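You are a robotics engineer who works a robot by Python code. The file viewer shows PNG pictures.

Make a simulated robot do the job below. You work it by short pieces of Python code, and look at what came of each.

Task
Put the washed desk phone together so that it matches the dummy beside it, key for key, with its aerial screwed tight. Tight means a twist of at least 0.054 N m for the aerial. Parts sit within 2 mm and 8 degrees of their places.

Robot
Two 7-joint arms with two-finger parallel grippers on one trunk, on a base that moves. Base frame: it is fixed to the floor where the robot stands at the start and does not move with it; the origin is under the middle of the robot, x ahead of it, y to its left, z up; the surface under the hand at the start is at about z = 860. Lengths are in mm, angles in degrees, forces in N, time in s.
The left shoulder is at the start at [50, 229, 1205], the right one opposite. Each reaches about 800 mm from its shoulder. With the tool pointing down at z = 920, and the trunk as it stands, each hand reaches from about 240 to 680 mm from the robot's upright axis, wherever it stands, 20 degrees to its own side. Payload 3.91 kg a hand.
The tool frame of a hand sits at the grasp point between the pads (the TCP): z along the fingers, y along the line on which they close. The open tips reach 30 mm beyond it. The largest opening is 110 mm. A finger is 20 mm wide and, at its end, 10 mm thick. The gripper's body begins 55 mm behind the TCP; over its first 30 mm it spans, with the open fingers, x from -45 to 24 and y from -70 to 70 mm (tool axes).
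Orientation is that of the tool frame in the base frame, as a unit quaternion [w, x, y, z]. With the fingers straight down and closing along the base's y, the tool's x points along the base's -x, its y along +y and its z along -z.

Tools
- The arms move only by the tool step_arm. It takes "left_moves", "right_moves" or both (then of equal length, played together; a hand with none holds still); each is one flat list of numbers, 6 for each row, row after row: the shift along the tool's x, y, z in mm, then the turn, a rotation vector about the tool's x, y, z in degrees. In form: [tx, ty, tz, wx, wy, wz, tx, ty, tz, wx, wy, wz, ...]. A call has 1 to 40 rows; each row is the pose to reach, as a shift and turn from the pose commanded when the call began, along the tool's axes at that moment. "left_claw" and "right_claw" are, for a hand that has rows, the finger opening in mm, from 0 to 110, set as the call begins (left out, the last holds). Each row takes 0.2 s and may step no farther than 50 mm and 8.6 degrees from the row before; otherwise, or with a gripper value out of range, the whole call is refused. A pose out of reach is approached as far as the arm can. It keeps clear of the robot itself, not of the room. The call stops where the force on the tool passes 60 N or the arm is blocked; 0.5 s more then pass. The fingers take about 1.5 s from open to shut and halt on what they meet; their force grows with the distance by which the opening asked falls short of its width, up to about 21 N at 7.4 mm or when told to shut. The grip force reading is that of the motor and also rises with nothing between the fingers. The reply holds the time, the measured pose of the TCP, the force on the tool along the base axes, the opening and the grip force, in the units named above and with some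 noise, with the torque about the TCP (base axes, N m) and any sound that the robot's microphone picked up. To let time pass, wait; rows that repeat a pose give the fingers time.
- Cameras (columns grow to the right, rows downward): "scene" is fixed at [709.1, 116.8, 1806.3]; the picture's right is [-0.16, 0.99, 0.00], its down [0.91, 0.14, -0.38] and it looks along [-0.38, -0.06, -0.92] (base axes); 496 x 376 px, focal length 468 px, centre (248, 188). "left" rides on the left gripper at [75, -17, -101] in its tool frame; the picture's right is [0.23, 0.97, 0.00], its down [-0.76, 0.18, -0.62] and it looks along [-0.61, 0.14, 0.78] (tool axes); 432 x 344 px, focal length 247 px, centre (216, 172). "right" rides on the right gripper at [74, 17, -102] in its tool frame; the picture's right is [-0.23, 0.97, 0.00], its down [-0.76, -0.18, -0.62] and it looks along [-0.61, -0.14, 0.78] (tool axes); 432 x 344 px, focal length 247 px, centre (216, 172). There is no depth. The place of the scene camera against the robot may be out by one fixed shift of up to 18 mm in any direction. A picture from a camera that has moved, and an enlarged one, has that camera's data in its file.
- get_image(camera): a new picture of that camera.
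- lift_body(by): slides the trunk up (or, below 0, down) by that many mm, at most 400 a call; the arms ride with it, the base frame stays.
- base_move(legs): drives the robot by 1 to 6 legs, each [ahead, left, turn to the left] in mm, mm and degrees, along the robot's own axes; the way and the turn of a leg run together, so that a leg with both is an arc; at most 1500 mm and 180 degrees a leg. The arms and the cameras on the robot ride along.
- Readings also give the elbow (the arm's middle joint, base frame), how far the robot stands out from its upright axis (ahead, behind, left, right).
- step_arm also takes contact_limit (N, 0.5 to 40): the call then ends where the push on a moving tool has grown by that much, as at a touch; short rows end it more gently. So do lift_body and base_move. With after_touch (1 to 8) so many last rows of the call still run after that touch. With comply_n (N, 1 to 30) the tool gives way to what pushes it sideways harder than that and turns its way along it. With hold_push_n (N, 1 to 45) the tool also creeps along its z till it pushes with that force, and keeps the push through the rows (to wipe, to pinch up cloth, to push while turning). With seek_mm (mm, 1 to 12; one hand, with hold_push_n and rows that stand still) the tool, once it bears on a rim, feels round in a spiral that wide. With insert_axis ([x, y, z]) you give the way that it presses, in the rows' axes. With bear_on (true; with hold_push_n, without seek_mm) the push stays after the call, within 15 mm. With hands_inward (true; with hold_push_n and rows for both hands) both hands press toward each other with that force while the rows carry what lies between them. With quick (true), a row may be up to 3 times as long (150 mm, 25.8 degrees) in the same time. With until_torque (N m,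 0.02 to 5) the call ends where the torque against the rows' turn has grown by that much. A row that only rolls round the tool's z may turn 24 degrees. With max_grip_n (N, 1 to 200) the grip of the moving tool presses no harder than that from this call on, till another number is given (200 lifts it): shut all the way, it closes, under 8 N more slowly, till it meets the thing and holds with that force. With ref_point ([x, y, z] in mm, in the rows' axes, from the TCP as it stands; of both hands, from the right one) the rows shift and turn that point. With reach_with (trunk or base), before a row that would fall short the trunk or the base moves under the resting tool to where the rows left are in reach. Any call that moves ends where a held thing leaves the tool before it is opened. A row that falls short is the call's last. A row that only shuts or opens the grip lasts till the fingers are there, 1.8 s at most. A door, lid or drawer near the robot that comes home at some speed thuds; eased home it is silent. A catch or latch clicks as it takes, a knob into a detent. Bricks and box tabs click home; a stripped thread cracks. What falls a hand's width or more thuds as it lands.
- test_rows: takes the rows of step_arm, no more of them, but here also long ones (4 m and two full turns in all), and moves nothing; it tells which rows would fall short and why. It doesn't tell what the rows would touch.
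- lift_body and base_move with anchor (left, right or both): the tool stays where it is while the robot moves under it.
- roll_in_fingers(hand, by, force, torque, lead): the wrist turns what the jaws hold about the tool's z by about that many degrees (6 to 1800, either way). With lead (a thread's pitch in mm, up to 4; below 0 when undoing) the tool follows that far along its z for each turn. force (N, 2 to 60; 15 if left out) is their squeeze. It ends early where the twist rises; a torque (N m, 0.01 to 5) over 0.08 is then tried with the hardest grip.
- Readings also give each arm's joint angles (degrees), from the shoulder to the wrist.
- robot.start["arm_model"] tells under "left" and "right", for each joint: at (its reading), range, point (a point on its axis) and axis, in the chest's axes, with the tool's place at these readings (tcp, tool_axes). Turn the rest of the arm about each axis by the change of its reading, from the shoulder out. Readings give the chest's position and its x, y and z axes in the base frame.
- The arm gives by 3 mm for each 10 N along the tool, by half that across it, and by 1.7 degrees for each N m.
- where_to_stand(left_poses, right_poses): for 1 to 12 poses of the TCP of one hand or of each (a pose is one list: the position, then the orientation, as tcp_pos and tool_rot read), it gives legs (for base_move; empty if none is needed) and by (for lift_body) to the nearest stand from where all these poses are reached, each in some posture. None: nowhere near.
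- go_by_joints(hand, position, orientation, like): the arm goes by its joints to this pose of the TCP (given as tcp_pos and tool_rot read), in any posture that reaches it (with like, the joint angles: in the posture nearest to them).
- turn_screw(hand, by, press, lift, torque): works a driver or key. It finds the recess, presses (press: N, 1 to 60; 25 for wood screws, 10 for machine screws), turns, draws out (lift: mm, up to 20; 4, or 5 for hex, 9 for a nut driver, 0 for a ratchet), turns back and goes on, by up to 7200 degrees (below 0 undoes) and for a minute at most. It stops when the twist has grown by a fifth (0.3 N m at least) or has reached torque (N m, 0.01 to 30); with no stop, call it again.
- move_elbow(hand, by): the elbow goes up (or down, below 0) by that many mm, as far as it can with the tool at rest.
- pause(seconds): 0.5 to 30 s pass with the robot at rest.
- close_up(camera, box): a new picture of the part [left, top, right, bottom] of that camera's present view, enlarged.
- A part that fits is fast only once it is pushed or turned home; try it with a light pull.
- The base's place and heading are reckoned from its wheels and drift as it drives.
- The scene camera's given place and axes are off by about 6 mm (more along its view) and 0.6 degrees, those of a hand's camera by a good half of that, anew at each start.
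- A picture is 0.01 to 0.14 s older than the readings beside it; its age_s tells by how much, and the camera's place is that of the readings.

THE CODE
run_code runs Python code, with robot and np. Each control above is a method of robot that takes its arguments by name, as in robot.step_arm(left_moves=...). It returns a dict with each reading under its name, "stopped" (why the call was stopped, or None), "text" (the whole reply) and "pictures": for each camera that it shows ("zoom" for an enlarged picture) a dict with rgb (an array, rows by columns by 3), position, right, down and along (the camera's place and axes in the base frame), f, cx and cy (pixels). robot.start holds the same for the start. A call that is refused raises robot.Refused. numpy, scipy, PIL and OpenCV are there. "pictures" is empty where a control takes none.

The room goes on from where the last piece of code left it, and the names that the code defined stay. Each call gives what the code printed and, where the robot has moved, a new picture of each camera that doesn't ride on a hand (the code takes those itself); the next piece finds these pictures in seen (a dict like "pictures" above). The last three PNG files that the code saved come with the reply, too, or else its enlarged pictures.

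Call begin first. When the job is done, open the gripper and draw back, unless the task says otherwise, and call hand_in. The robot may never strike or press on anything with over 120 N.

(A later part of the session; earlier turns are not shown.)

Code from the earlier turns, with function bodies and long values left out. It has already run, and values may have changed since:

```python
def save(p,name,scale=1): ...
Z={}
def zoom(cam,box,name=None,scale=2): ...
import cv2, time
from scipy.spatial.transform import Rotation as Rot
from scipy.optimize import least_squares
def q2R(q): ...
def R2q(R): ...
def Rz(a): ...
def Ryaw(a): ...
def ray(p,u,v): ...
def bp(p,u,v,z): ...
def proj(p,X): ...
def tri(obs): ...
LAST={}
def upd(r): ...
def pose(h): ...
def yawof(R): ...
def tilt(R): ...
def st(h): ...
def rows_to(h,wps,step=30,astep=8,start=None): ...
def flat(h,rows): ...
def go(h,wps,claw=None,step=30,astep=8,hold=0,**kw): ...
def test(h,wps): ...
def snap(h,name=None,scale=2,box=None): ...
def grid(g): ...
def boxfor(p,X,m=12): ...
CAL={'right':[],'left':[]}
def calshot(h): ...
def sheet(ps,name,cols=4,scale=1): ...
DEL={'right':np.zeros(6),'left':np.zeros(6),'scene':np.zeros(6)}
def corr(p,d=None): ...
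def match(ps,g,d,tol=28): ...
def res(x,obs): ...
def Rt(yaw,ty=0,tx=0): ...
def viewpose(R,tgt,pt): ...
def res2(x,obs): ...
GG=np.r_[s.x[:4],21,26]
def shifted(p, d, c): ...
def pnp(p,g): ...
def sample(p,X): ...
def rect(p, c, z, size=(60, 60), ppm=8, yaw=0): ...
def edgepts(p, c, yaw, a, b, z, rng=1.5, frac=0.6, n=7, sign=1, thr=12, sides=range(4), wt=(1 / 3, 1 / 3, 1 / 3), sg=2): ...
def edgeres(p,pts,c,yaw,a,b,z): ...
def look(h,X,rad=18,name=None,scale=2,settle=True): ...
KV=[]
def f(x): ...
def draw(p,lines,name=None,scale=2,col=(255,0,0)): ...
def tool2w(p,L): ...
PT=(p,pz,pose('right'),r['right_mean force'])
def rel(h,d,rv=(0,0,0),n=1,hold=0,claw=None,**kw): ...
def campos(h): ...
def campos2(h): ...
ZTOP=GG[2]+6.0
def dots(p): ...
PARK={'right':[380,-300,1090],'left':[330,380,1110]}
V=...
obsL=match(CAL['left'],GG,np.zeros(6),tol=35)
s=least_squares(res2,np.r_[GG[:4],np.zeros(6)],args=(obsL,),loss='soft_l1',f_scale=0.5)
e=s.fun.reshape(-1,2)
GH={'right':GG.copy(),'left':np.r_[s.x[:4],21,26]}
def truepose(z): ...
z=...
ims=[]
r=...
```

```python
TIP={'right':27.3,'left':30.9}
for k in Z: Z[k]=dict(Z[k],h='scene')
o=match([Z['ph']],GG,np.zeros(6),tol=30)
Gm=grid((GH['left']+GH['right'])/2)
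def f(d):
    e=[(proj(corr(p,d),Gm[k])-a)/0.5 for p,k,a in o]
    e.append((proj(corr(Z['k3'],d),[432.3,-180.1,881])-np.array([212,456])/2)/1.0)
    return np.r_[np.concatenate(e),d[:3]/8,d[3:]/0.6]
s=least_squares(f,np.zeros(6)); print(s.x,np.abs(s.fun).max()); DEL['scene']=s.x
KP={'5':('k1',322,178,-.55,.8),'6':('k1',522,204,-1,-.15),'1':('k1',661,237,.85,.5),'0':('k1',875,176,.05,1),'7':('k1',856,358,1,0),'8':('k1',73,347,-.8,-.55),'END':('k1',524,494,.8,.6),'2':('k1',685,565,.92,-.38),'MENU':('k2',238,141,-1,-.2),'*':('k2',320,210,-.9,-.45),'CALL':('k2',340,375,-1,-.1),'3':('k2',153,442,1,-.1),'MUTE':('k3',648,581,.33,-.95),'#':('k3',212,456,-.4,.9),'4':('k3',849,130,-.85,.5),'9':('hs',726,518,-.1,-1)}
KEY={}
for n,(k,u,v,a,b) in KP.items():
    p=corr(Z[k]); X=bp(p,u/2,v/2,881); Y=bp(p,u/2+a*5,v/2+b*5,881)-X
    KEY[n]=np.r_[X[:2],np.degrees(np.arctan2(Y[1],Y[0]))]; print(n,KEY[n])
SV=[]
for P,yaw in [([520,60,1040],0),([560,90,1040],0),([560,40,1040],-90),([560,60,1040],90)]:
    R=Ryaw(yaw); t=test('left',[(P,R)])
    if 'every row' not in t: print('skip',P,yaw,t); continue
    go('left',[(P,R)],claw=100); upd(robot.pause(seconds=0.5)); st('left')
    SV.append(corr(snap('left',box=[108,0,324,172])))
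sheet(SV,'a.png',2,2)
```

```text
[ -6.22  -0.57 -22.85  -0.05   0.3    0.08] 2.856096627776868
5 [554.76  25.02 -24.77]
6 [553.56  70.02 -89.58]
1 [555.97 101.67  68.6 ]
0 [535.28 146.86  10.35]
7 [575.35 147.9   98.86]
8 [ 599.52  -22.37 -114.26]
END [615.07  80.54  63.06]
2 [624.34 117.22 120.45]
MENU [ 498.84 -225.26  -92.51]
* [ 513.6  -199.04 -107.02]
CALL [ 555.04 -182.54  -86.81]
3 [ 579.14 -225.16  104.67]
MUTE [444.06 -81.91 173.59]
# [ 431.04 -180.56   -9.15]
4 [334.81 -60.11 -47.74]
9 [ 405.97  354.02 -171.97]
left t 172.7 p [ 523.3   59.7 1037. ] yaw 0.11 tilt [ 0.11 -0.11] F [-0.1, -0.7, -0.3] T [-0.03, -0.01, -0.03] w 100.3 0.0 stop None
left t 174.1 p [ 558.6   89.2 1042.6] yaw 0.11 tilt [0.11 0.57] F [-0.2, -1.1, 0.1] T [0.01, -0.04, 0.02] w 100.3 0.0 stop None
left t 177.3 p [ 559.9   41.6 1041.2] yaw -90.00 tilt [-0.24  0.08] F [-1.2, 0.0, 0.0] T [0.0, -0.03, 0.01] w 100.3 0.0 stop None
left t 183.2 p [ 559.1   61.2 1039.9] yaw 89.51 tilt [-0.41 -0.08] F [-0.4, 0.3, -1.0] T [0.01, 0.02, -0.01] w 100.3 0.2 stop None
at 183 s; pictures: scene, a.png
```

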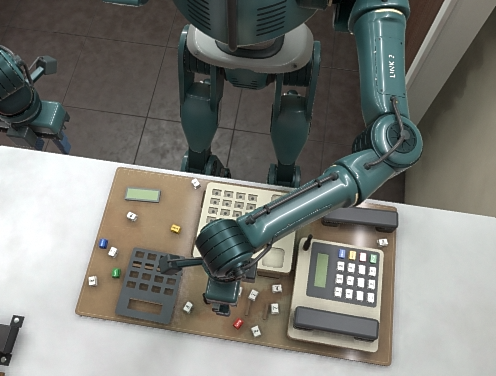

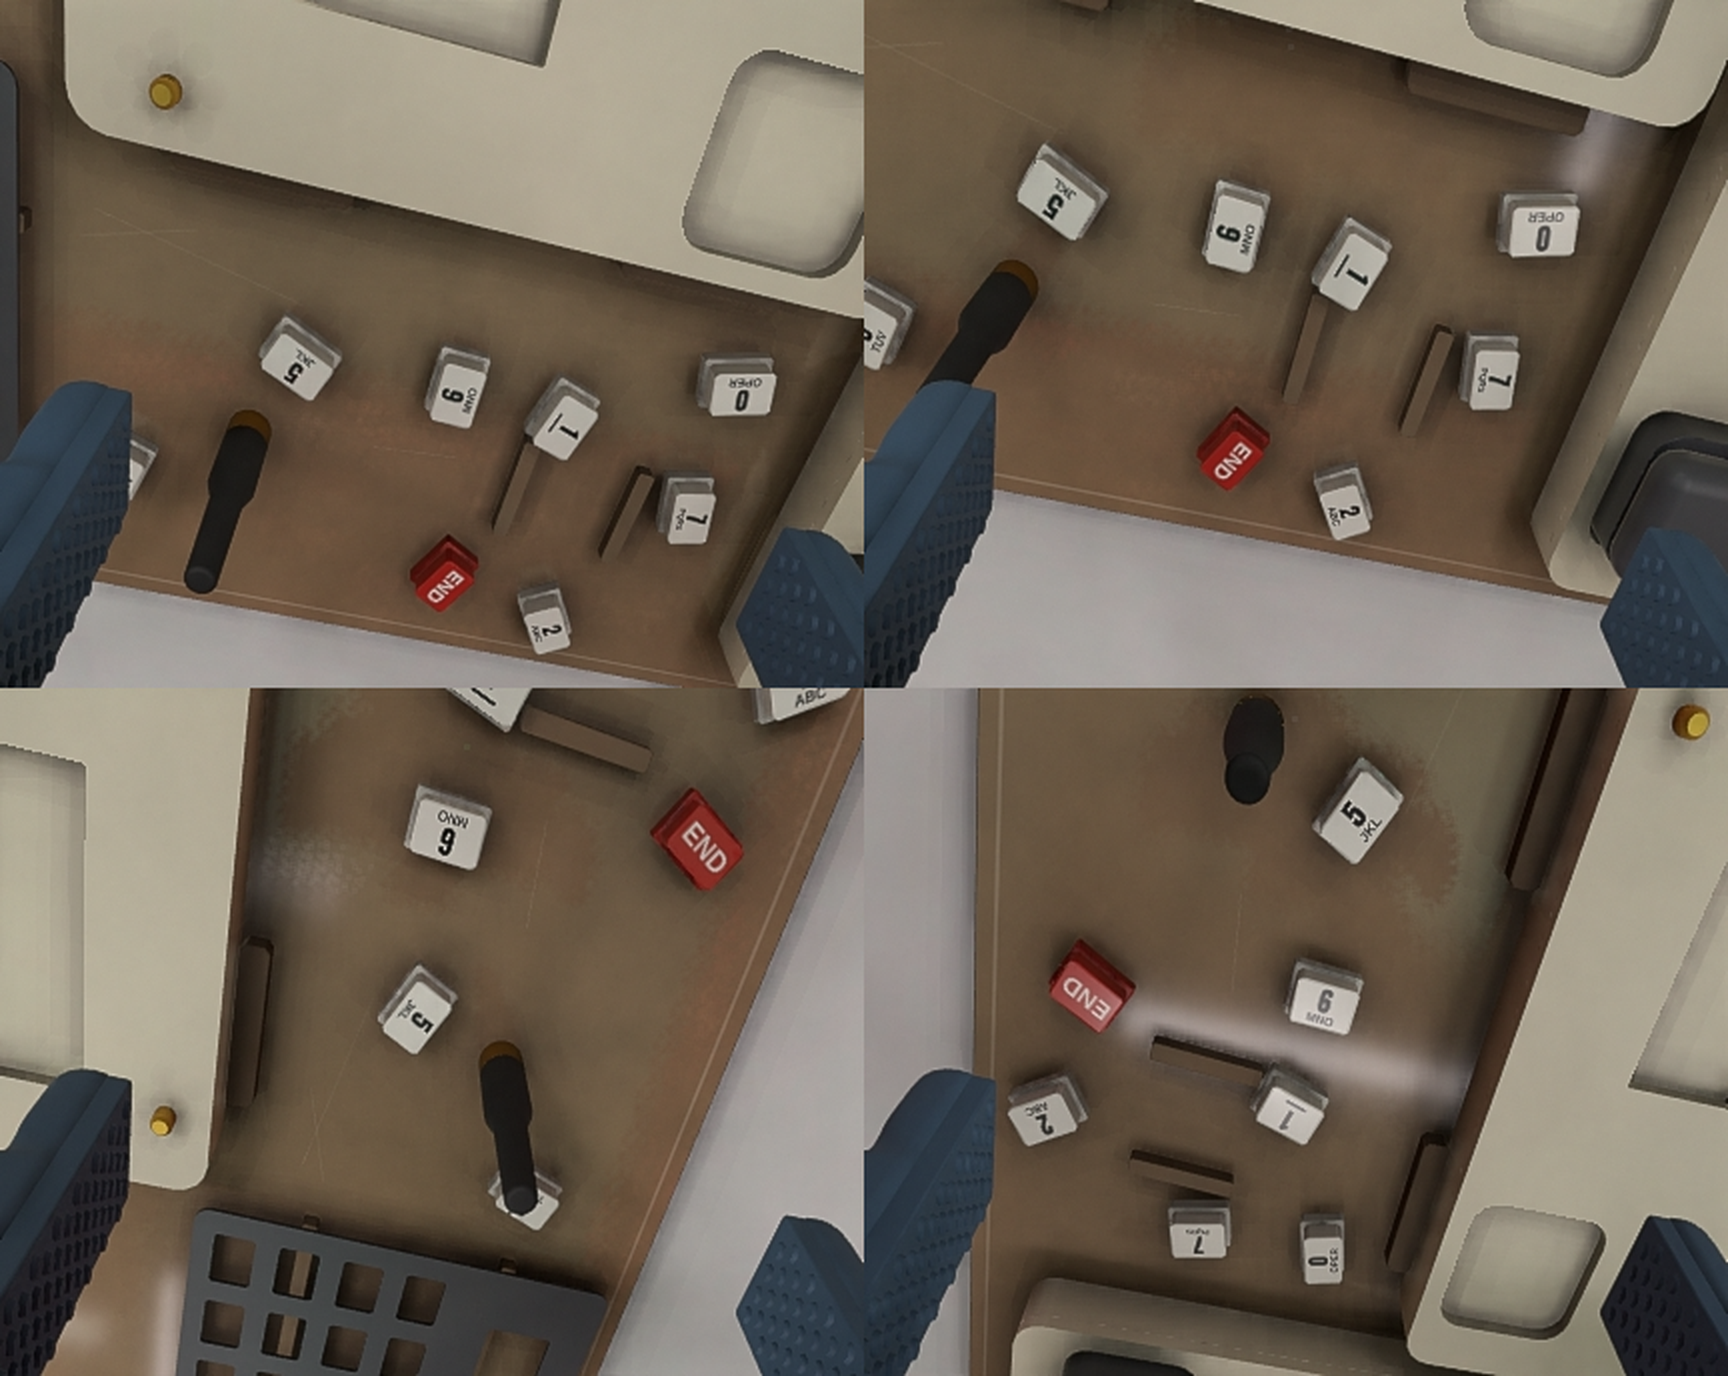

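```python
def sv(i,u,v): return (SV[i],(u-864*(i%2))/2,(v-688*(i//2))/2)
print('aerial top',tri([sv(0,201,577),sv(2,520,1197),sv(3,1247,779),(corr(Z['k1']),220/2,238/2)]))
print('stud top',tri([sv(0,164,92),sv(2,161,1124),sv(3,1691,723),(corr(Z['ph2']),154/2,419/2)]))
print('rail1 end',tri([sv(0,503,529),sv(1,1292,400),sv(2,645,762),sv(3,1153,1058)]))
print('rail2 end',tri([sv(0,611,557),sv(1,1410,435),sv(3,1130,1172)]))
for n,a in dict(k6=[sv(0,456,394),sv(1,1234,233),sv(2,447,834),sv(3,1326,1006)],k5=[sv(0,297,366),sv(1,1057,199),sv(2,416,1016),sv(3,1358,817)]).items(): print(n,tri(a))
print('phone front',bp(*sv(0,400,204),898.4),bp(*sv(0,800,303),898.4),bp(*sv(2,232,900),898.4))
print('dummy side',bp(*sv(3,1100,1331),898.4),bp(*sv(3,1380,1365),898.4),bp(*sv(3,1100,1282),867.5))
KA,KB,FA,FB,KD,KH=5.9,8.4,7.1,9.65,8.35,13.55
def rectL(a,b,z,ch=0.0):
    return np.array([[a,b-ch,z],[a-ch,b,z],[-a+ch,b,z],[-a,b-ch,z],[-a,-b+ch,z],[-a+ch,-b,z],[a-ch,-b,z],[a,-b+ch,z],[a,b-ch,z]],float)
def keylines(c,Q):
    return [rectL(KA,KB,0,0.8)@Q.T+c,(rectL(FA,FB,-KD,0.5)@Q.T+c,(0,255,0)),(rectL(FA,FB,-KH,0.5)@Q.T+c,(0,160,255))]
def boxhit(o,X,a,b,z0,z1,eps=0.12):
    # does the segment from X to o (key frame) pass through the box?
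    d=o-X; lo=np.array([-a+eps,-b+eps,z0+eps]); hi=np.array([a-eps,b-eps,z1-eps])
    with np.errstate(divide='ignore',invalid='ignore'):
        t1=(lo-X)/d; t2=(hi-X)/d
    tn=np.minimum(t1,t2).max(1); tf=np.maximum(t1,t2).min(1)
    return (tn<tf)&(tf>0)
def keyedges(o,n=9):
    P=[];N=[]
    for a,b,z in[(KA,KB,0),(KA,KB,-KD),(FA,FB,-KD),(FA,FB,-KH)]:
        for nr in ([1,0,0],[0,1,0],[-1,0,0],[0,-1,0]):
            nr=np.array(nr,float); tg=np.array([-nr[1],nr[0],0]); hn,ht=(a,b) if nr[0] else (b,a)
            for s_ in np.linspace(-0.8,0.8,n): P.append(nr*hn+tg*ht*s_+[0,0,z]); N.append(tg)
    P=np.array(P);N=np.array(N)
    vis=~(boxhit(o,P,KA,KB,-KD-1,0)|boxhit(o,P,FA,FB,-KH,-KD))
    return P[vis],N[vis]
def grads(p,sg):
    im=np.log(np.asarray(p['rgb']).astype(np.float32)+25); im=cv2.GaussianBlur(im,(0,0),sg)
    return cv2.Sobel(im,cv2.CV_32F,1,0)/8,cv2.Sobel(im,cv2.CV_32F,0,1)/8
def escore(p,gr,X,T,cap):
    uv=proj(p,X); t=proj(p,X+T*0.5)-uv; t/=np.linalg.norm(t,axis=-1,keepdims=True)
    mx=(uv[...,0]-0.5).astype(np.float32); my=(uv[...,1]-0.5).astype(np.float32)
    if mx.ndim==1: mx=mx[None];my=my[None];t=t[None]
    gx=cv2.remap(gr[0],mx,my,cv2.INTER_LINEAR); gy=cv2.remap(gr[1],mx,my,cv2.INTER_LINEAR)
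    gn=np.linalg.norm(gx*(-t[...,1:2])+gy*t[...,0:1],axis=-1); gt=np.linalg.norm(gx*t[...,0:1]+gy*t[...,1:2],axis=-1)
    return np.tanh(np.maximum(gn-gt,0)/cap).mean(-1)
from scipy.optimize import minimize
def fitmodel(p,edges,c0,yaw0,rng=4,arng=12,fz=False,mask=None):
    c0=np.array(c0,float); ppm=p['f']/((c0-p['position'])@p['along'])
    P,N=edges(Rz(yaw0).T@(p['position']-c0))
    if mask is not None:
        m=mask(P@Rz(yaw0).T+c0); P,N=P[m],N[m]
    sg=max(1.0,0.3*ppm); gr=grads(p,sg); best=(-1,)
    g=np.arange(-rng,rng+.01,0.35); D=np.array([[x,y,0] for x in g for y in g])
    for a in np.arange(-arng,arng+.1,2.0):
        Q=Rz(yaw0+a); sc=escore(p,gr,(P@Q.T+c0)[None]+D[:,None],(N@Q.T)[None],0.15/sg); k=np.argmax(sc)
        if sc[k]>best[0]: best=(sc[k],D[k],a)
    x=np.r_[best[1][:2],best[2]/6,0]; u=(c0-p['position']); u=u/u[2]
    for sg in (max(1.0,0.2*ppm),max(0.9,0.1*ppm)):
        gr=grads(p,sg)
        def f(x):
            Q=Rz(yaw0+x[2]*6); return -escore(p,gr,P@Q.T+c0+[x[0],x[1],0]+(u*x[3]*8 if fz else 0),N@Q.T,0.2/sg)[0]
        s=minimize(f,x,method='Nelder-Mead',options=dict(initial_simplex=np.vstack([x,x+np.eye(4)*0.15]),xatol=0.005,fatol=1e-4)); x=s.x
    return c0+[x[0],x[1],0]+(u*x[3]*8 if fz else 0),yaw0+x[2]*6,-s.fun
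ims=[]
for p in KV[:3]:
    c,a,sc=fitmodel(p,keyedges,[431,-180.5,881],-9,fz=True); print(c,a,sc); ims.append(draw(p,keylines(c,Rz(a))))
sheet(ims,'a.png',3,0.7)
```

```text
aerial top (array([582.02,  14.31, 950.79]), [0.7259098475228976, 0.1011131472116263, 0.9300243352924008, 1.377105359210839])
stud top (array([493.17,  -8.15, 904.51]), [0.8210814174356628, 0.35607253291805846, 1.3310467858534893, 1.5543004738148167])
rail1 end (array([595.56,  95.56, 877.32]), [1.6833679999506717, 0.6291160515641596, 0.9801053830683943, 1.6687898778531525])
rail2 end (array([598.87, 132.81, 875.57]), [1.5968279146790143, 1.2807470933271032, 1.3913980455811394])
k6 (array([552.93,  70.88, 883.31]), [0.6183137018253101, 0.4315574159170897, 0.1259279819365079, 0.4969078193140633])
k5 (array([554.85,  26.5 , 882.21]), [0.598821751164616, 0.5939584738461386, 0.3139866618743743, 0.726299005551506])
phone front [504.87  45.78 898.4 ] [505.74 146.25 898.4 ] [505.72  48.98 898.4 ]
dummy side [601.39 178.64 898.4 ] [511.99 174.33 898.4 ] [605.6  181.62 867.5 ]
[ 432.88 -180.46  880.94] -17.291871976463078 0.5797153394445802
[ 431.69 -179.55  880.49] -17.238525049616914 0.5538998529696343
[ 431.98 -180.68  881.52] -16.894737493514064 0.5249966739552273
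at 183 s; pictures: a.png
```

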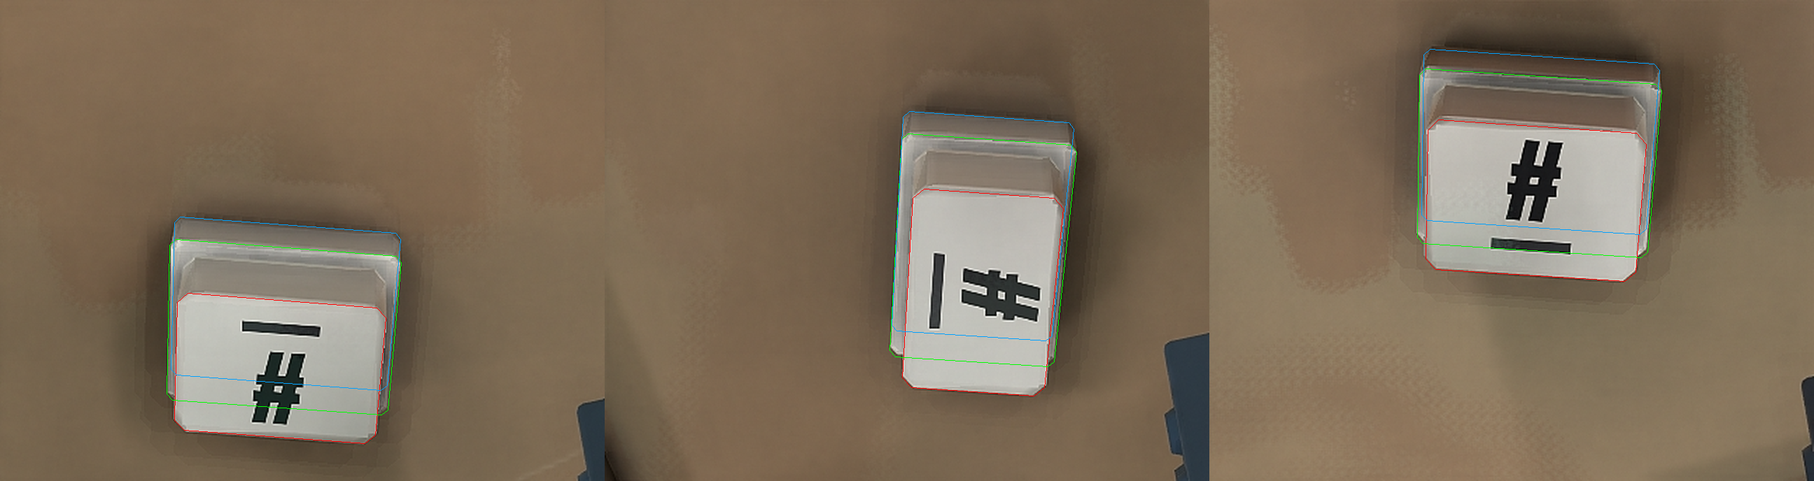

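```python
r=go('left',[([480,150,1080],Ryaw(20)),(PARK['left'],Ryaw(0))],claw=30); st('left')
ps=corr(Z['k3']); DC=[bp(ps,u/2,v/2,874) for u,v in [(170,171),(506,200),(486,322),(143,292)]]; print(np.array(DC)); DP=np.mean(DC,0)
ps=corr(Z['ph']); PC=[bp(ps,u/2,v/2,898.6) for u,v in [(217,527),(617,588),(592,743),(187,683)]]; print(np.array(PC)); PP=np.mean(PC,0); print(DP,PP)
DV=[];PV=[]
for yaw,ty in [(0,0),(0,-20),(-170,0)]:
    R=Rt(yaw,ty); P=viewpose(R,DP,[15,0,90]); r=go('right',[(P,R)],claw=100); st('right'); DV.append(look('right',DP,rad=36))
for yaw,ty in [(-170,0),(-90,0),(0,0)]:
    R=Rt(yaw,ty); P=viewpose(R,PP,[15,0,90]); r=go('right',([(pose('right')[0]+[0,0,40],pose('right')[1])] if not PV else [])+[(P,R)]); st('right'); PV.append(look('right',PP,rad=38))
sheet(DV+PV,'a.png',3,1.5)
```

```text
left t 187.4 p [ 331.9  377.1 1112.7] yaw -0.00 tilt [0.23 0.11] F [-0.6, 0.8, -0.5] T [-0.02, 0.02, 0.02] w 29.7 0.0 stop None
[[ 365.15 -208.54  874.  ]
 [ 360.38 -133.22  874.  ]
 [ 389.34 -131.07  874.  ]
 [ 394.15 -207.15  874.  ]]
[[441.39  -7.27 898.6 ]
 [441.52  68.87 898.6 ]
 [471.67  68.93 898.6 ]
 [472.    -7.19 898.6 ]]
[ 377.26 -170.    874.  ] [456.65  30.83 898.6 ]
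right t 189.1 p [ 391.1 -170.1  964.9] yaw 0.34 tilt [-0.11 -0.  ] F [-1.3, 0.7, -1.3] T [-0.04, -0.05, 0.02] w 99.8 0.1 stop None
right t 190.6 p [ 362.1 -171.8  962. ] yaw -0.16 tilt [19.63 -0.49] F [0.0, 0.0, 0.3] T [0.0, -0.01, -0.05] w 99.8 0.1 stop None
right t 195.9 p [ 364.5 -172.1  964.6] yaw -169.90 tilt [0.1  0.12] F [0.0, -0.4, 0.1] T [0.03, -0.01, -0.01] w 99.8 0.0 stop None
right t 198.9 p [442.1  28.  989. ] yaw -169.90 tilt [0.11 0.01] F [-0.1, 0.4, -0.3] T [0.02, -0.02, 0.0] w 99.8 0.0 stop None
right t 201.7 p [456.3  14.4 989.6] yaw -90.16 tilt [ 0.08 -0.08] F [1.1, 0.4, 0.7] T [-0.01, 0.0, -0.01] w 99.8 0.1 stop None
right t 205.0 p [470.5  31.8 988.1] yaw 0.11 tilt [0.11 0.11] F [0.3, 0.4, 0.4] T [-0.04, 0.0, -0.02] w 99.8 0.1 stop None
at 206 s; pictures: scene, a.png
```

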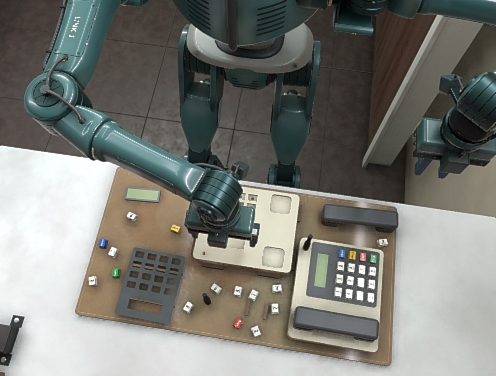

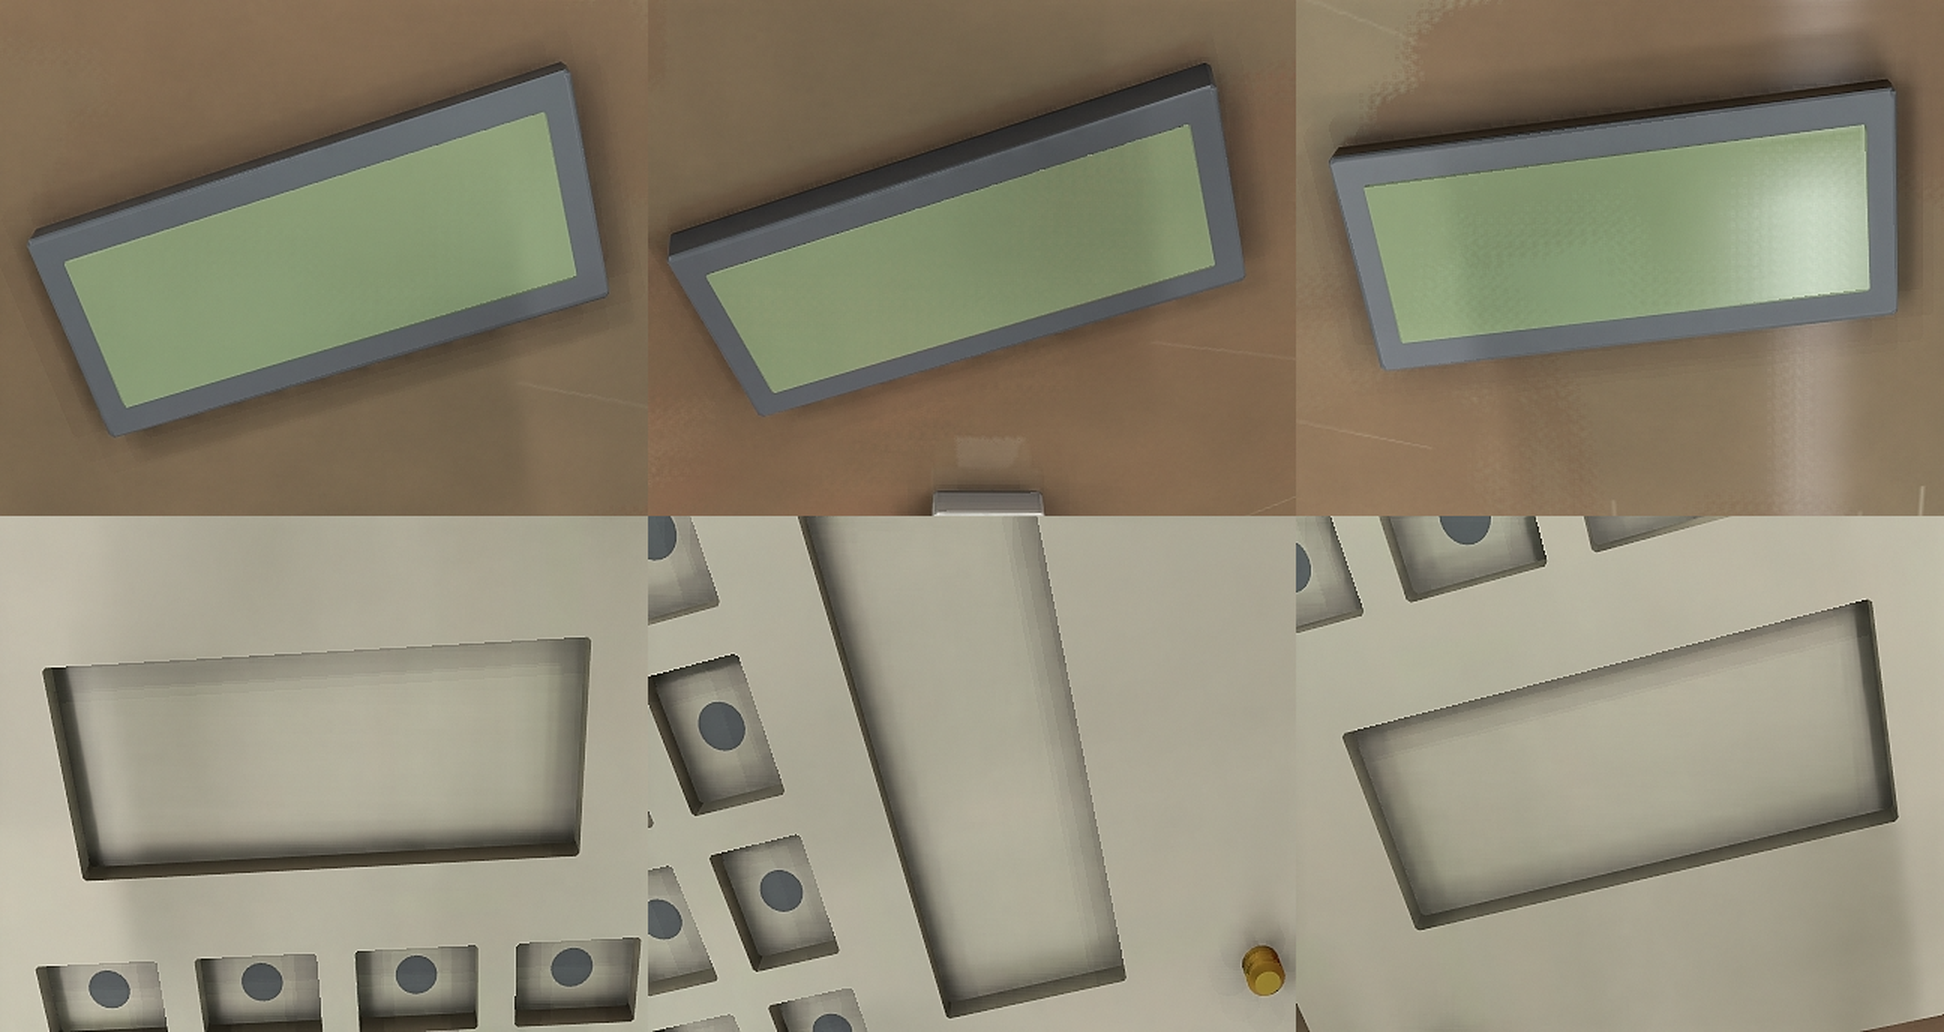

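```python
def fitrect(p,c,yaw,a,b,z,sign,rngs=(2.5,0.7),free=True,n=11,frac=0.8,thr=12,wt=(1/3,1/3,1/3),sides=range(4)):
    x=np.r_[c[:2],yaw,a,b]
    for rg in rngs:
        pts=edgepts(p,x[:2],x[2],x[3],x[4],z,rng=rg,frac=frac,n=n,sign=sign,thr=thr,wt=wt,sides=sides); x0=x.copy()
        f=lambda y: np.r_[edgeres(p,pts,y[:2],y[2],y[3],y[4],z),(y[3:]-[a,b])*(0.002 if free else 100),(y[:3]-x0[:3])*0.002]
        s=least_squares(f,x,loss='cauchy',f_scale=0.15); x=s.x
    return x,len(pts),np.median(abs(s.fun[:len(pts)]))
for p in (PV[0],PV[2]): print('pocket',fitrect(p,PP,0,15.2,38.2,ZTOP,1))
for p in DV: print('green',fitrect(p,DP,3.6,10.5,34,873,-1,wt=(0,1,-0.8)))
for p in DV: print('frame',fitrect(p,DP,3.6,14.7,38,873,-1,wt=(-1,0,1),rngs=(2,0.7),thr=5))
def dv(i,u,v): return (DV[i],u/1.5-432*i,v/1.5)
print(tri([dv(0,66,263),dv(1,707,274),dv(2,1869,289)]))
print(tri([dv(0,545,112),dv(1,1189,124),dv(2,1401,343)]))
print('near top / bottom edge',bp(*dv(1,940,166),873),bp(*dv(1,940,143),873),bp(*dv(1,940,143),868),bp(*dv(1,940,143),867))
```

```text
pocket (array([457.87,  31.01,  -0.15,  15.34,  38.31]), 44, np.float64(0.012533045646502039))
pocket (array([457.3 ,  31.51,  -0.15,  15.39,  38.46]), 44, np.float64(0.01763005061269851))
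green (array([ 379.02, -170.97,    3.44,   11.12,   34.45]), 44, np.float64(0.014523985799660188))
green (array([ 378.58, -171.92,    3.44,   10.1 ,   34.42]), 33, np.float64(0.00411472440686822))
green (array([ 379.42, -170.46,    3.48,   10.98,   34.03]), 44, np.float64(0.021018761676344866))
frame (array([ 378.44, -170.95,    3.36,   15.67,   38.45]), 44, np.float64(0.014282467195580573))
frame (array([ 377.84, -171.89,    3.38,   16.6 ,   38.37]), 44, np.float64(0.018871138006291588))
frame (array([ 379.34, -170.51,    3.42,   14.76,   38.01]), 38, np.float64(0.01073300249475917))
(array([ 370.4 , -205.76,  872.9 ]), [0.21498180079848023, 0.7709887443189977, 0.7800226123748067])
(array([ 366.32, -137.53,  872.98]), [0.4043261383050409, 0.7365504273486814, 0.516528621116024])
near top / bottom edge [ 363.51 -170.82  873.  ] [ 360.45 -169.98  873.  ] [ 363.47 -170.6   868.  ] [ 364.07 -170.73  867.  ]
at 206 s; pictures: none, as the robot has not moved
```

```python
CMD={h:pose(h) for h in('left','right')}
def resync(h): CMD[h]=pose(h)
def send(h,rows,claw=None,blend=0.25,**kw):
    p0,Rr=CMD[h]; out=[]
    for pi,Ri in rows: out+=list(Rr.T@(pi-p0))+list(Rot.from_matrix(Rr.T@Ri).as_rotvec(degrees=True))
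    a={h+'_moves':[float(x) for x in out]}
    if claw is not None: a[h+'_claw']=float(claw)
    r=upd(robot.step_arm(**a,**kw)); pm,Rm=pose(h)
    if r['stopped'] or 'hold_push_n' in kw or 'comply_n' in kw or np.linalg.norm(pm-rows[-1][0])>6: resync(h)
    else:
        pi,Ri=rows[-1]; b=blend if np.linalg.norm(pi-p0)>15 else 0
        CMD[h]=(pi+b*(pm-pi),Ri@Rot.from_rotvec(b*Rot.from_matrix(Ri.T@Rm).as_rotvec()).as_matrix())
    return r
def go(h,wps,claw=None,step=30,astep=8,hold=0,**kw):
    rows=rows_to(h,wps,step,astep,start=CMD[h]); rows+=[rows[-1]]*hold; r=None
    while rows:
        Rr=CMD[h][1]; n=0
        while n<min(40,len(rows)) and Rot.from_matrix(Rr.T@rows[n][1]).magnitude()<np.radians(170): n+=1
        r=send(h,rows[:n],claw,**kw); tgt=rows[n-1][0]; rows=rows[n:]; claw=None
        if r['stopped']: print('STOPPED',r['stopped']); break
        if np.linalg.norm(pose(h)[0]-tgt)>8 and 'hold_push_n' not in kw: print('SHORT',pose(h)[0],tgt,r['text']); raise RuntimeError('short')
    return r
def rel(h,d,dyaw=0,step=10,**kw):
    p,R=CMD[h]; return go(h,[(p+np.array(d,float),Rz(dyaw)@R)],step=step,**kw)
def stay(h,n,claw=None,**kw): return send(h,[CMD[h]]*n,claw,**kw)
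def test(h,wps):
    rows=[(np.array(w[0],float),w[1]) for w in wps]
    return robot.test_rows(**{h+'_moves':flat(h,rows)})['text']
def wrap(a): return (a+180)%360-180
YAW={'right':0.,'left':0.}
def travel(h,P,yaw,zsafe=1010,claw=None):
    # unwrapped yaw; rise, cross at zsafe, sink
    p,R=CMD[h]; y0=YAW[h]+wrap(yawof(R)-YAW[h]); P=np.array(P,float); zs=max(zsafe,0); w=[]
    if p[2]<zs-2: w.append(([p[0],p[1],zs],Ryaw(y0),25))
    a=np.array([p[0],p[1],max(zs,p[2])]); b=np.array([P[0],P[1],max(zs,P[2])]); n=int(max(1,np.ceil(abs(yaw-y0)/60)))
    for i in range(1,n+1): w.append((a+(b-a)*i/n,Ryaw(y0+(yaw-y0)*i/n),35))
    if P[2]<zs-2: w.append((P,Ryaw(yaw),20))
    r=go(h,w,claw=claw); YAW[h]=yaw
    if r['stopped']: raise RuntimeError('stopped')
    return r
def fingermask(p,w):
    # True for world points that the fingers do not hide
    h=p['h']; o=p['tR'].T@(p['position']-p['tp'])
    def m(X):
        L=(X-p['tp'])@p['tR']; hid=np.zeros(len(X),bool)
        for sg in(1,-1):
            c=np.array([0,sg*(w/2+6),0]); hid|=boxhit(o-c,L-c,9.5,6.3,-50,TIP[h]+0.5)
        return ~hid
    return m
LOG=[]
def seekey(h,c,phi,rng=4,arng=12,fz=False,rad=17,mask=True):
    p=look(h,np.array(c)-[0,0,5],rad=rad,settle=False)
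    c,a,sc=fitmodel(p,keyedges,c,phi,rng,arng,fz,mask=fingermask(p,LAST[h+'_gripper_width']) if mask else None)
    LOG.append(draw(p,keylines(c,Rz(a)),scale=1)); return c,a,sc,p
def intool(h,c): p,R=pose(h); return R.T@(np.array(c)-p)
ZK={'right':881.0,'left':881.5}
def approach(h,n,psi0,g=4.5,tolz=0.7,extra=9,zsafe=1010):
    x,y,phi=KEY[n]; m=round(wrap(psi0-phi)/90); psi=psi0+wrap(phi+90*m-psi0); w=(2*KB if m%2==0 else 2*KA)+extra
    c=np.array([x,y,ZK[h]])
    travel(h,[x,y,c[2]+TIP[h]+22],psi,zsafe,claw=w); stay(h,1)
    c,phi,sc,p=seekey(h,c,phi,rng=5,arng=16,fz=False); c,phi,sc,p=seekey(h,c,phi,rng=1,arng=2,fz=True)
    print(n,'seen',c,'phi %.1f sc %.2f'%(phi,sc))
    if sc<0.25 or abs(c[2]-ZK[h])>3.5: raise RuntimeError('poor fit')
    KEY[n]=np.r_[c[:2],phi]; psi=psi+wrap(phi+90*m-psi); YAW[h]=psi
    c0=c.copy(); c0[2]=(c[2]+ZK[h])/2
    go(h,[(c0+[0,0,TIP[h]+6],Ryaw(psi),10),(c0+[0,0,TIP[h]-g+0.3],Ryaw(psi),4)],hold=1,contact_limit=5)
    for i in range(14):
        c,a,sc,p=seekey(h,c0,phi,rng=2.5,arng=2,fz=True); L=intool(h,c); e=L-[0,0,TIP[h]-g]; da=wrap(a+90*m-yawof(pose(h)[1]))
        print('  in tool',L,'g %.2f da %.1f sc %.2f'%(TIP[h]-L[2],da,sc),LAST[h+'_contact_force'])
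        if abs(e[0])<1.3 and abs(e[1])<1.3 and abs(e[2])<tolz and abs(da)<2: return m
        d=pose(h)[1]@e*0.6; d=d*max(1,0.9/np.linalg.norm(d)); rel(h,d,da*0.7 if abs(da)>0.7 else 0,hold=1)
    raise RuntimeError('not converged')
LOG=[]
m=approach('right','#',-15); st('right'); sheet(LOG,'a.png',4)
```

```text
# seen [ 432.95 -180.55  881.72] phi -17.3 sc 0.58
  in tool [ 0.44  0.33 23.42] g 3.88 da -0.3 sc 0.60 [0.0, 0.2, -0.4]
right t 210.2 p [ 433.4 -181.   905.6] yaw -17.14 tilt [-0.02 -0.11] F [0.0, 0.2, -0.4] T [-0.01, 0.01, -0.01] w 25.6 0.0 stop None
at 210 s; pictures: scene, a.png
```

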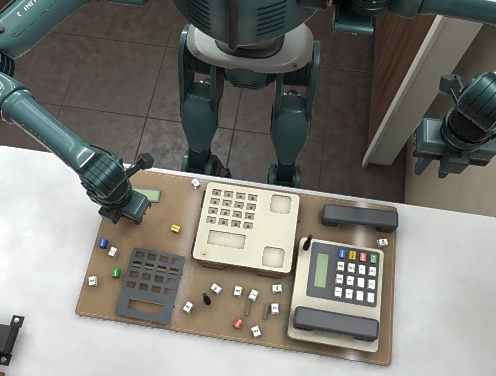

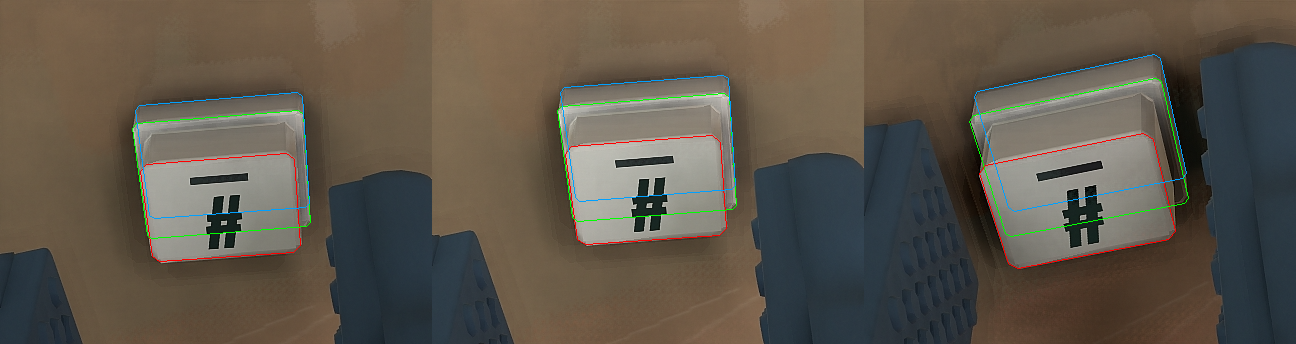

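```python
def heldkey(h,m,L0=None,rng=2.5):
    p0,R=pose(h); L0=np.array([0,0,TIP[h]-4.5]) if L0 is None else L0
    c,a,sc,p=seekey(h,p0+R@L0,yawof(R)-90*m,rng=rng,arng=4,fz=True)
    L=intool(h,c); da=wrap(a+90*m-yawof(R)); print('  held',L,'g %.2f da %.2f sc %.2f w %.1f'%(TIP[h]-L[2],da,sc,LAST[h+'_gripper_width'])); return L,da,sc
LOG=[]
r=stay('right',1,claw=0); st('right'); r=stay('right',2); st('right'); heldkey('right',0)
rel('right',[0,0,25]); stay('right',1); st('right'); L,da,sc=heldkey('right',0)
sheet(LOG,'a.png',2,2)
```

```text
right t 210.8 p [ 433.6 -182.5  904.8] yaw -17.14 tilt [-0.02 -0.11] F [0.4, -0.2, -0.1] T [-0.03, 0.03, 0.0] w 15.7 20.6 stop None
right t 211.3 p [ 433.6 -182.6  904.8] yaw -17.14 tilt [-0.02 -0.11] F [-0.1, -0.9, -0.8] T [-0.02, -0.01, -0.01] w 15.6 21.0 stop None
  held [ 3.7   0.4  19.76] g 7.54 da 1.03 sc 0.41 w 15.6
right t 212.6 p [ 434.  -179.4  931.3] yaw -17.14 tilt [-0.02 -0.11] F [-0.7, 1.1, -0.5] T [0.03, -0.01, -0.07] w 15.6 20.6 stop None
  held [ 1.17  1.37 21.34] g 5.96 da 0.70 sc 0.49 w 15.6
at 213 s; pictures: scene, a.png
```

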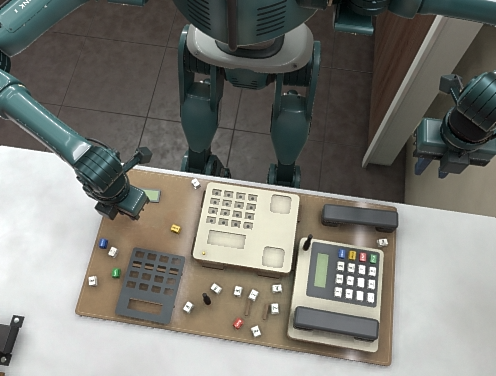

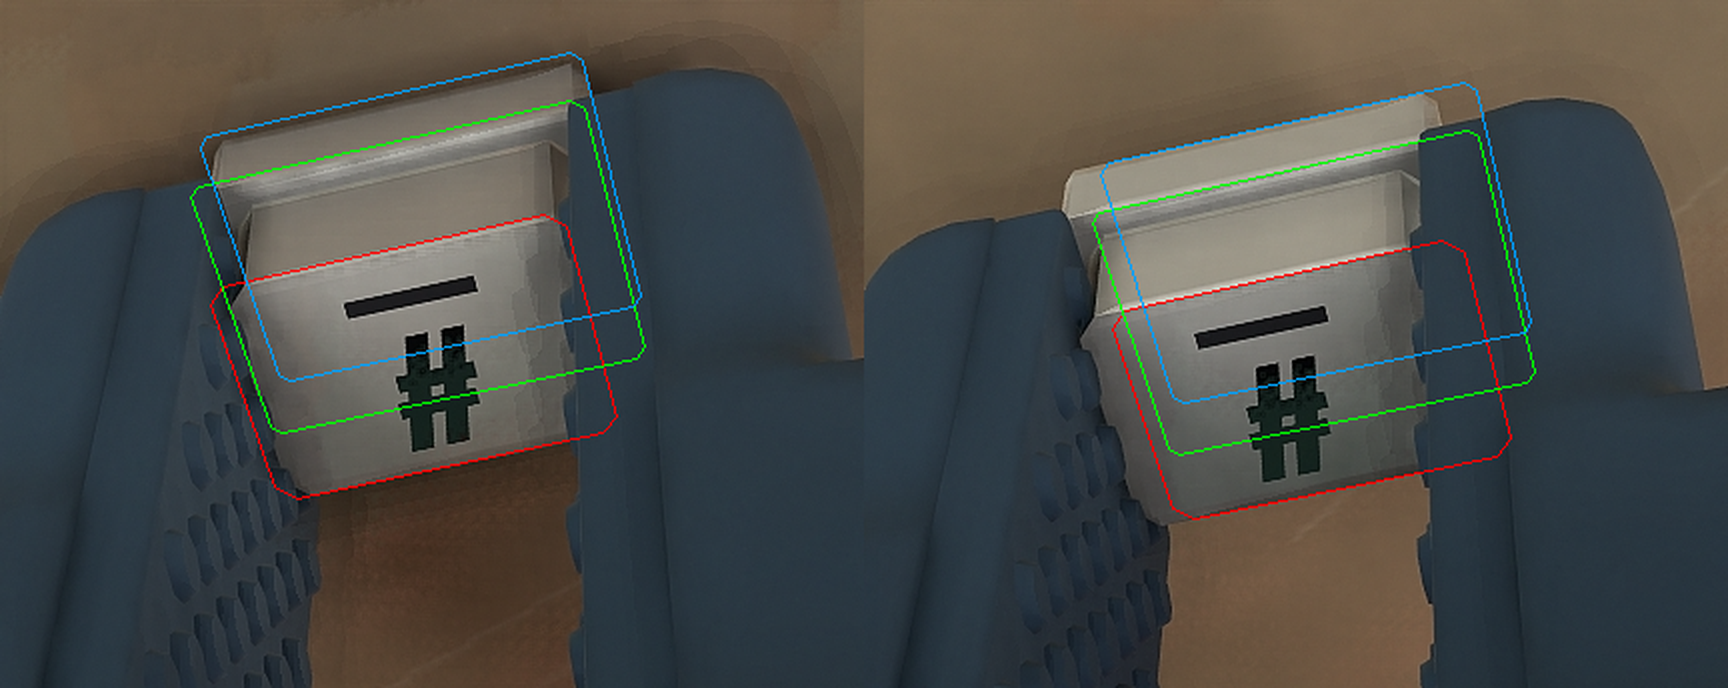

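```python
def keyedges(o,n=9):
    P=[];N=[]
    for a,b,z in[(KA,KB,0),(KA,KB,-KD),(FA,FB,-KD),(FA,FB,-KH)]:
        for nr in ([1,0,0],[0,1,0],[-1,0,0],[0,-1,0]):
            nr=np.array(nr,float); tg=np.array([-nr[1],nr[0],0]); hn,ht=(a,b) if nr[0] else (b,a)
            for s_ in np.linspace(-0.85,0.85,n): P.append(nr*hn+tg*ht*s_+[0,0,z]); N.append(tg)
    # upright silhouette edges of the flange
    C=rectL(FA,FB,0,0.5)[:8]; an=np.array([np.arctan2(np.cross(-o[:2],c[:2]-o[:2]),np.dot(-o[:2],c[:2]-o[:2])) for c in C])
    for c in (C[np.argmax(an)],C[np.argmin(an)]):
        for z in np.linspace(-KD-0.7,-KH+0.7,7): P.append(c+[0,0,z]); N.append(np.array([0,0,1.]))
    P=np.array(P);N=np.array(N)
    hid=boxhit(o,P,KA,KB,-KD-1,0)|boxhit(o,P,FA,FB,-KH,-KD); hid[-14:]=boxhit(o,P[-14:],KA,KB,-KD-1,0)
    return P[~hid],N[~hid]
def fingermask(p,w):
    h=p['h']; o=p['tR'].T@(p['position']-p['tp'])
    def m(X):
        L=(X-p['tp'])@p['tR']; hid=np.zeros(len(X),bool)
        for sg in(1,-1):
            c=np.array([0,sg*(w/2+5.5)+Y0[h],0]); hid|=boxhit(o-c,L-c,8.2,5.7,-50,TIP[h]+0.2)
        return ~hid
    return m
Y0={'right':-0.3,'left':-0.3}
import warnings; warnings.filterwarnings('ignore')
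LOG=[]
for i in range(2): L,da,sc=heldkey('right',0,np.array([0.4,-0.3,22.8]),rng=1.5)
SLOT={n:i for i,n in enumerate(['1','2','3','MENU','4','5','6','MUTE','7','8','9','END','*','0','#','CALL'])}
def over(h,n,m,L,da,dz,yaw):
    g=GH[h]; S=grid(g)[SLOT[n]]; psi=yaw+wrap(g[3]+90*m-da-yaw); R=Ryaw(psi)
    return S+[0,0,6+KH+dz]-R@L,psi
P,psi=over('right','#',0,L,da,12,0); print(P,psi)
travel('right',P,psi,zsafe=980); stay('right',1); st('right')
L,da,sc=heldkey('right',0,L,rng=1.5)
P,psi=over('right','#',0,L,da,3,0); go('right',[(P,Ryaw(psi),5)],hold=1); st('right')
L2,da2,sc=heldkey('right',0,L,rng=1.5)
sheet(LOG,'a.png',2,2)
p=snap('right','b.png',box=[110,30,310,190])
```

```text
held [ 1.07 -0.53 21.5 ] g 5.80 da 0.63 sc 0.50 w 15.6
  held [ 1.1  -0.51 21.44] g 5.86 da 0.63 sc 0.49 w 15.6
[358.79  18.32 945.89] -0.7846859903075085
right t 215.6 p [359.7  18.  944.6] yaw -0.69 tilt [-0.23  0.35] F [-0.4, -0.1, 0.2] T [-0.01, -0.03, -0.01] w 15.6 21.1 stop None
  held [ 1.07  0.05 22.34] g 4.96 da 0.14 sc 0.43 w 15.6
right t 216.3 p [358.8  17.3 938.5] yaw -0.23 tilt [-0.   -0.23] F [0.2, 0.2, 0.0] T [-0.01, -0.02, 0.03] w 15.6 21.2 stop None
  held [-0.2   0.52 23.37] g 3.93 da 0.63 sc 0.44 w 15.6
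at 216 s; pictures: scene, a.png, b.png
```

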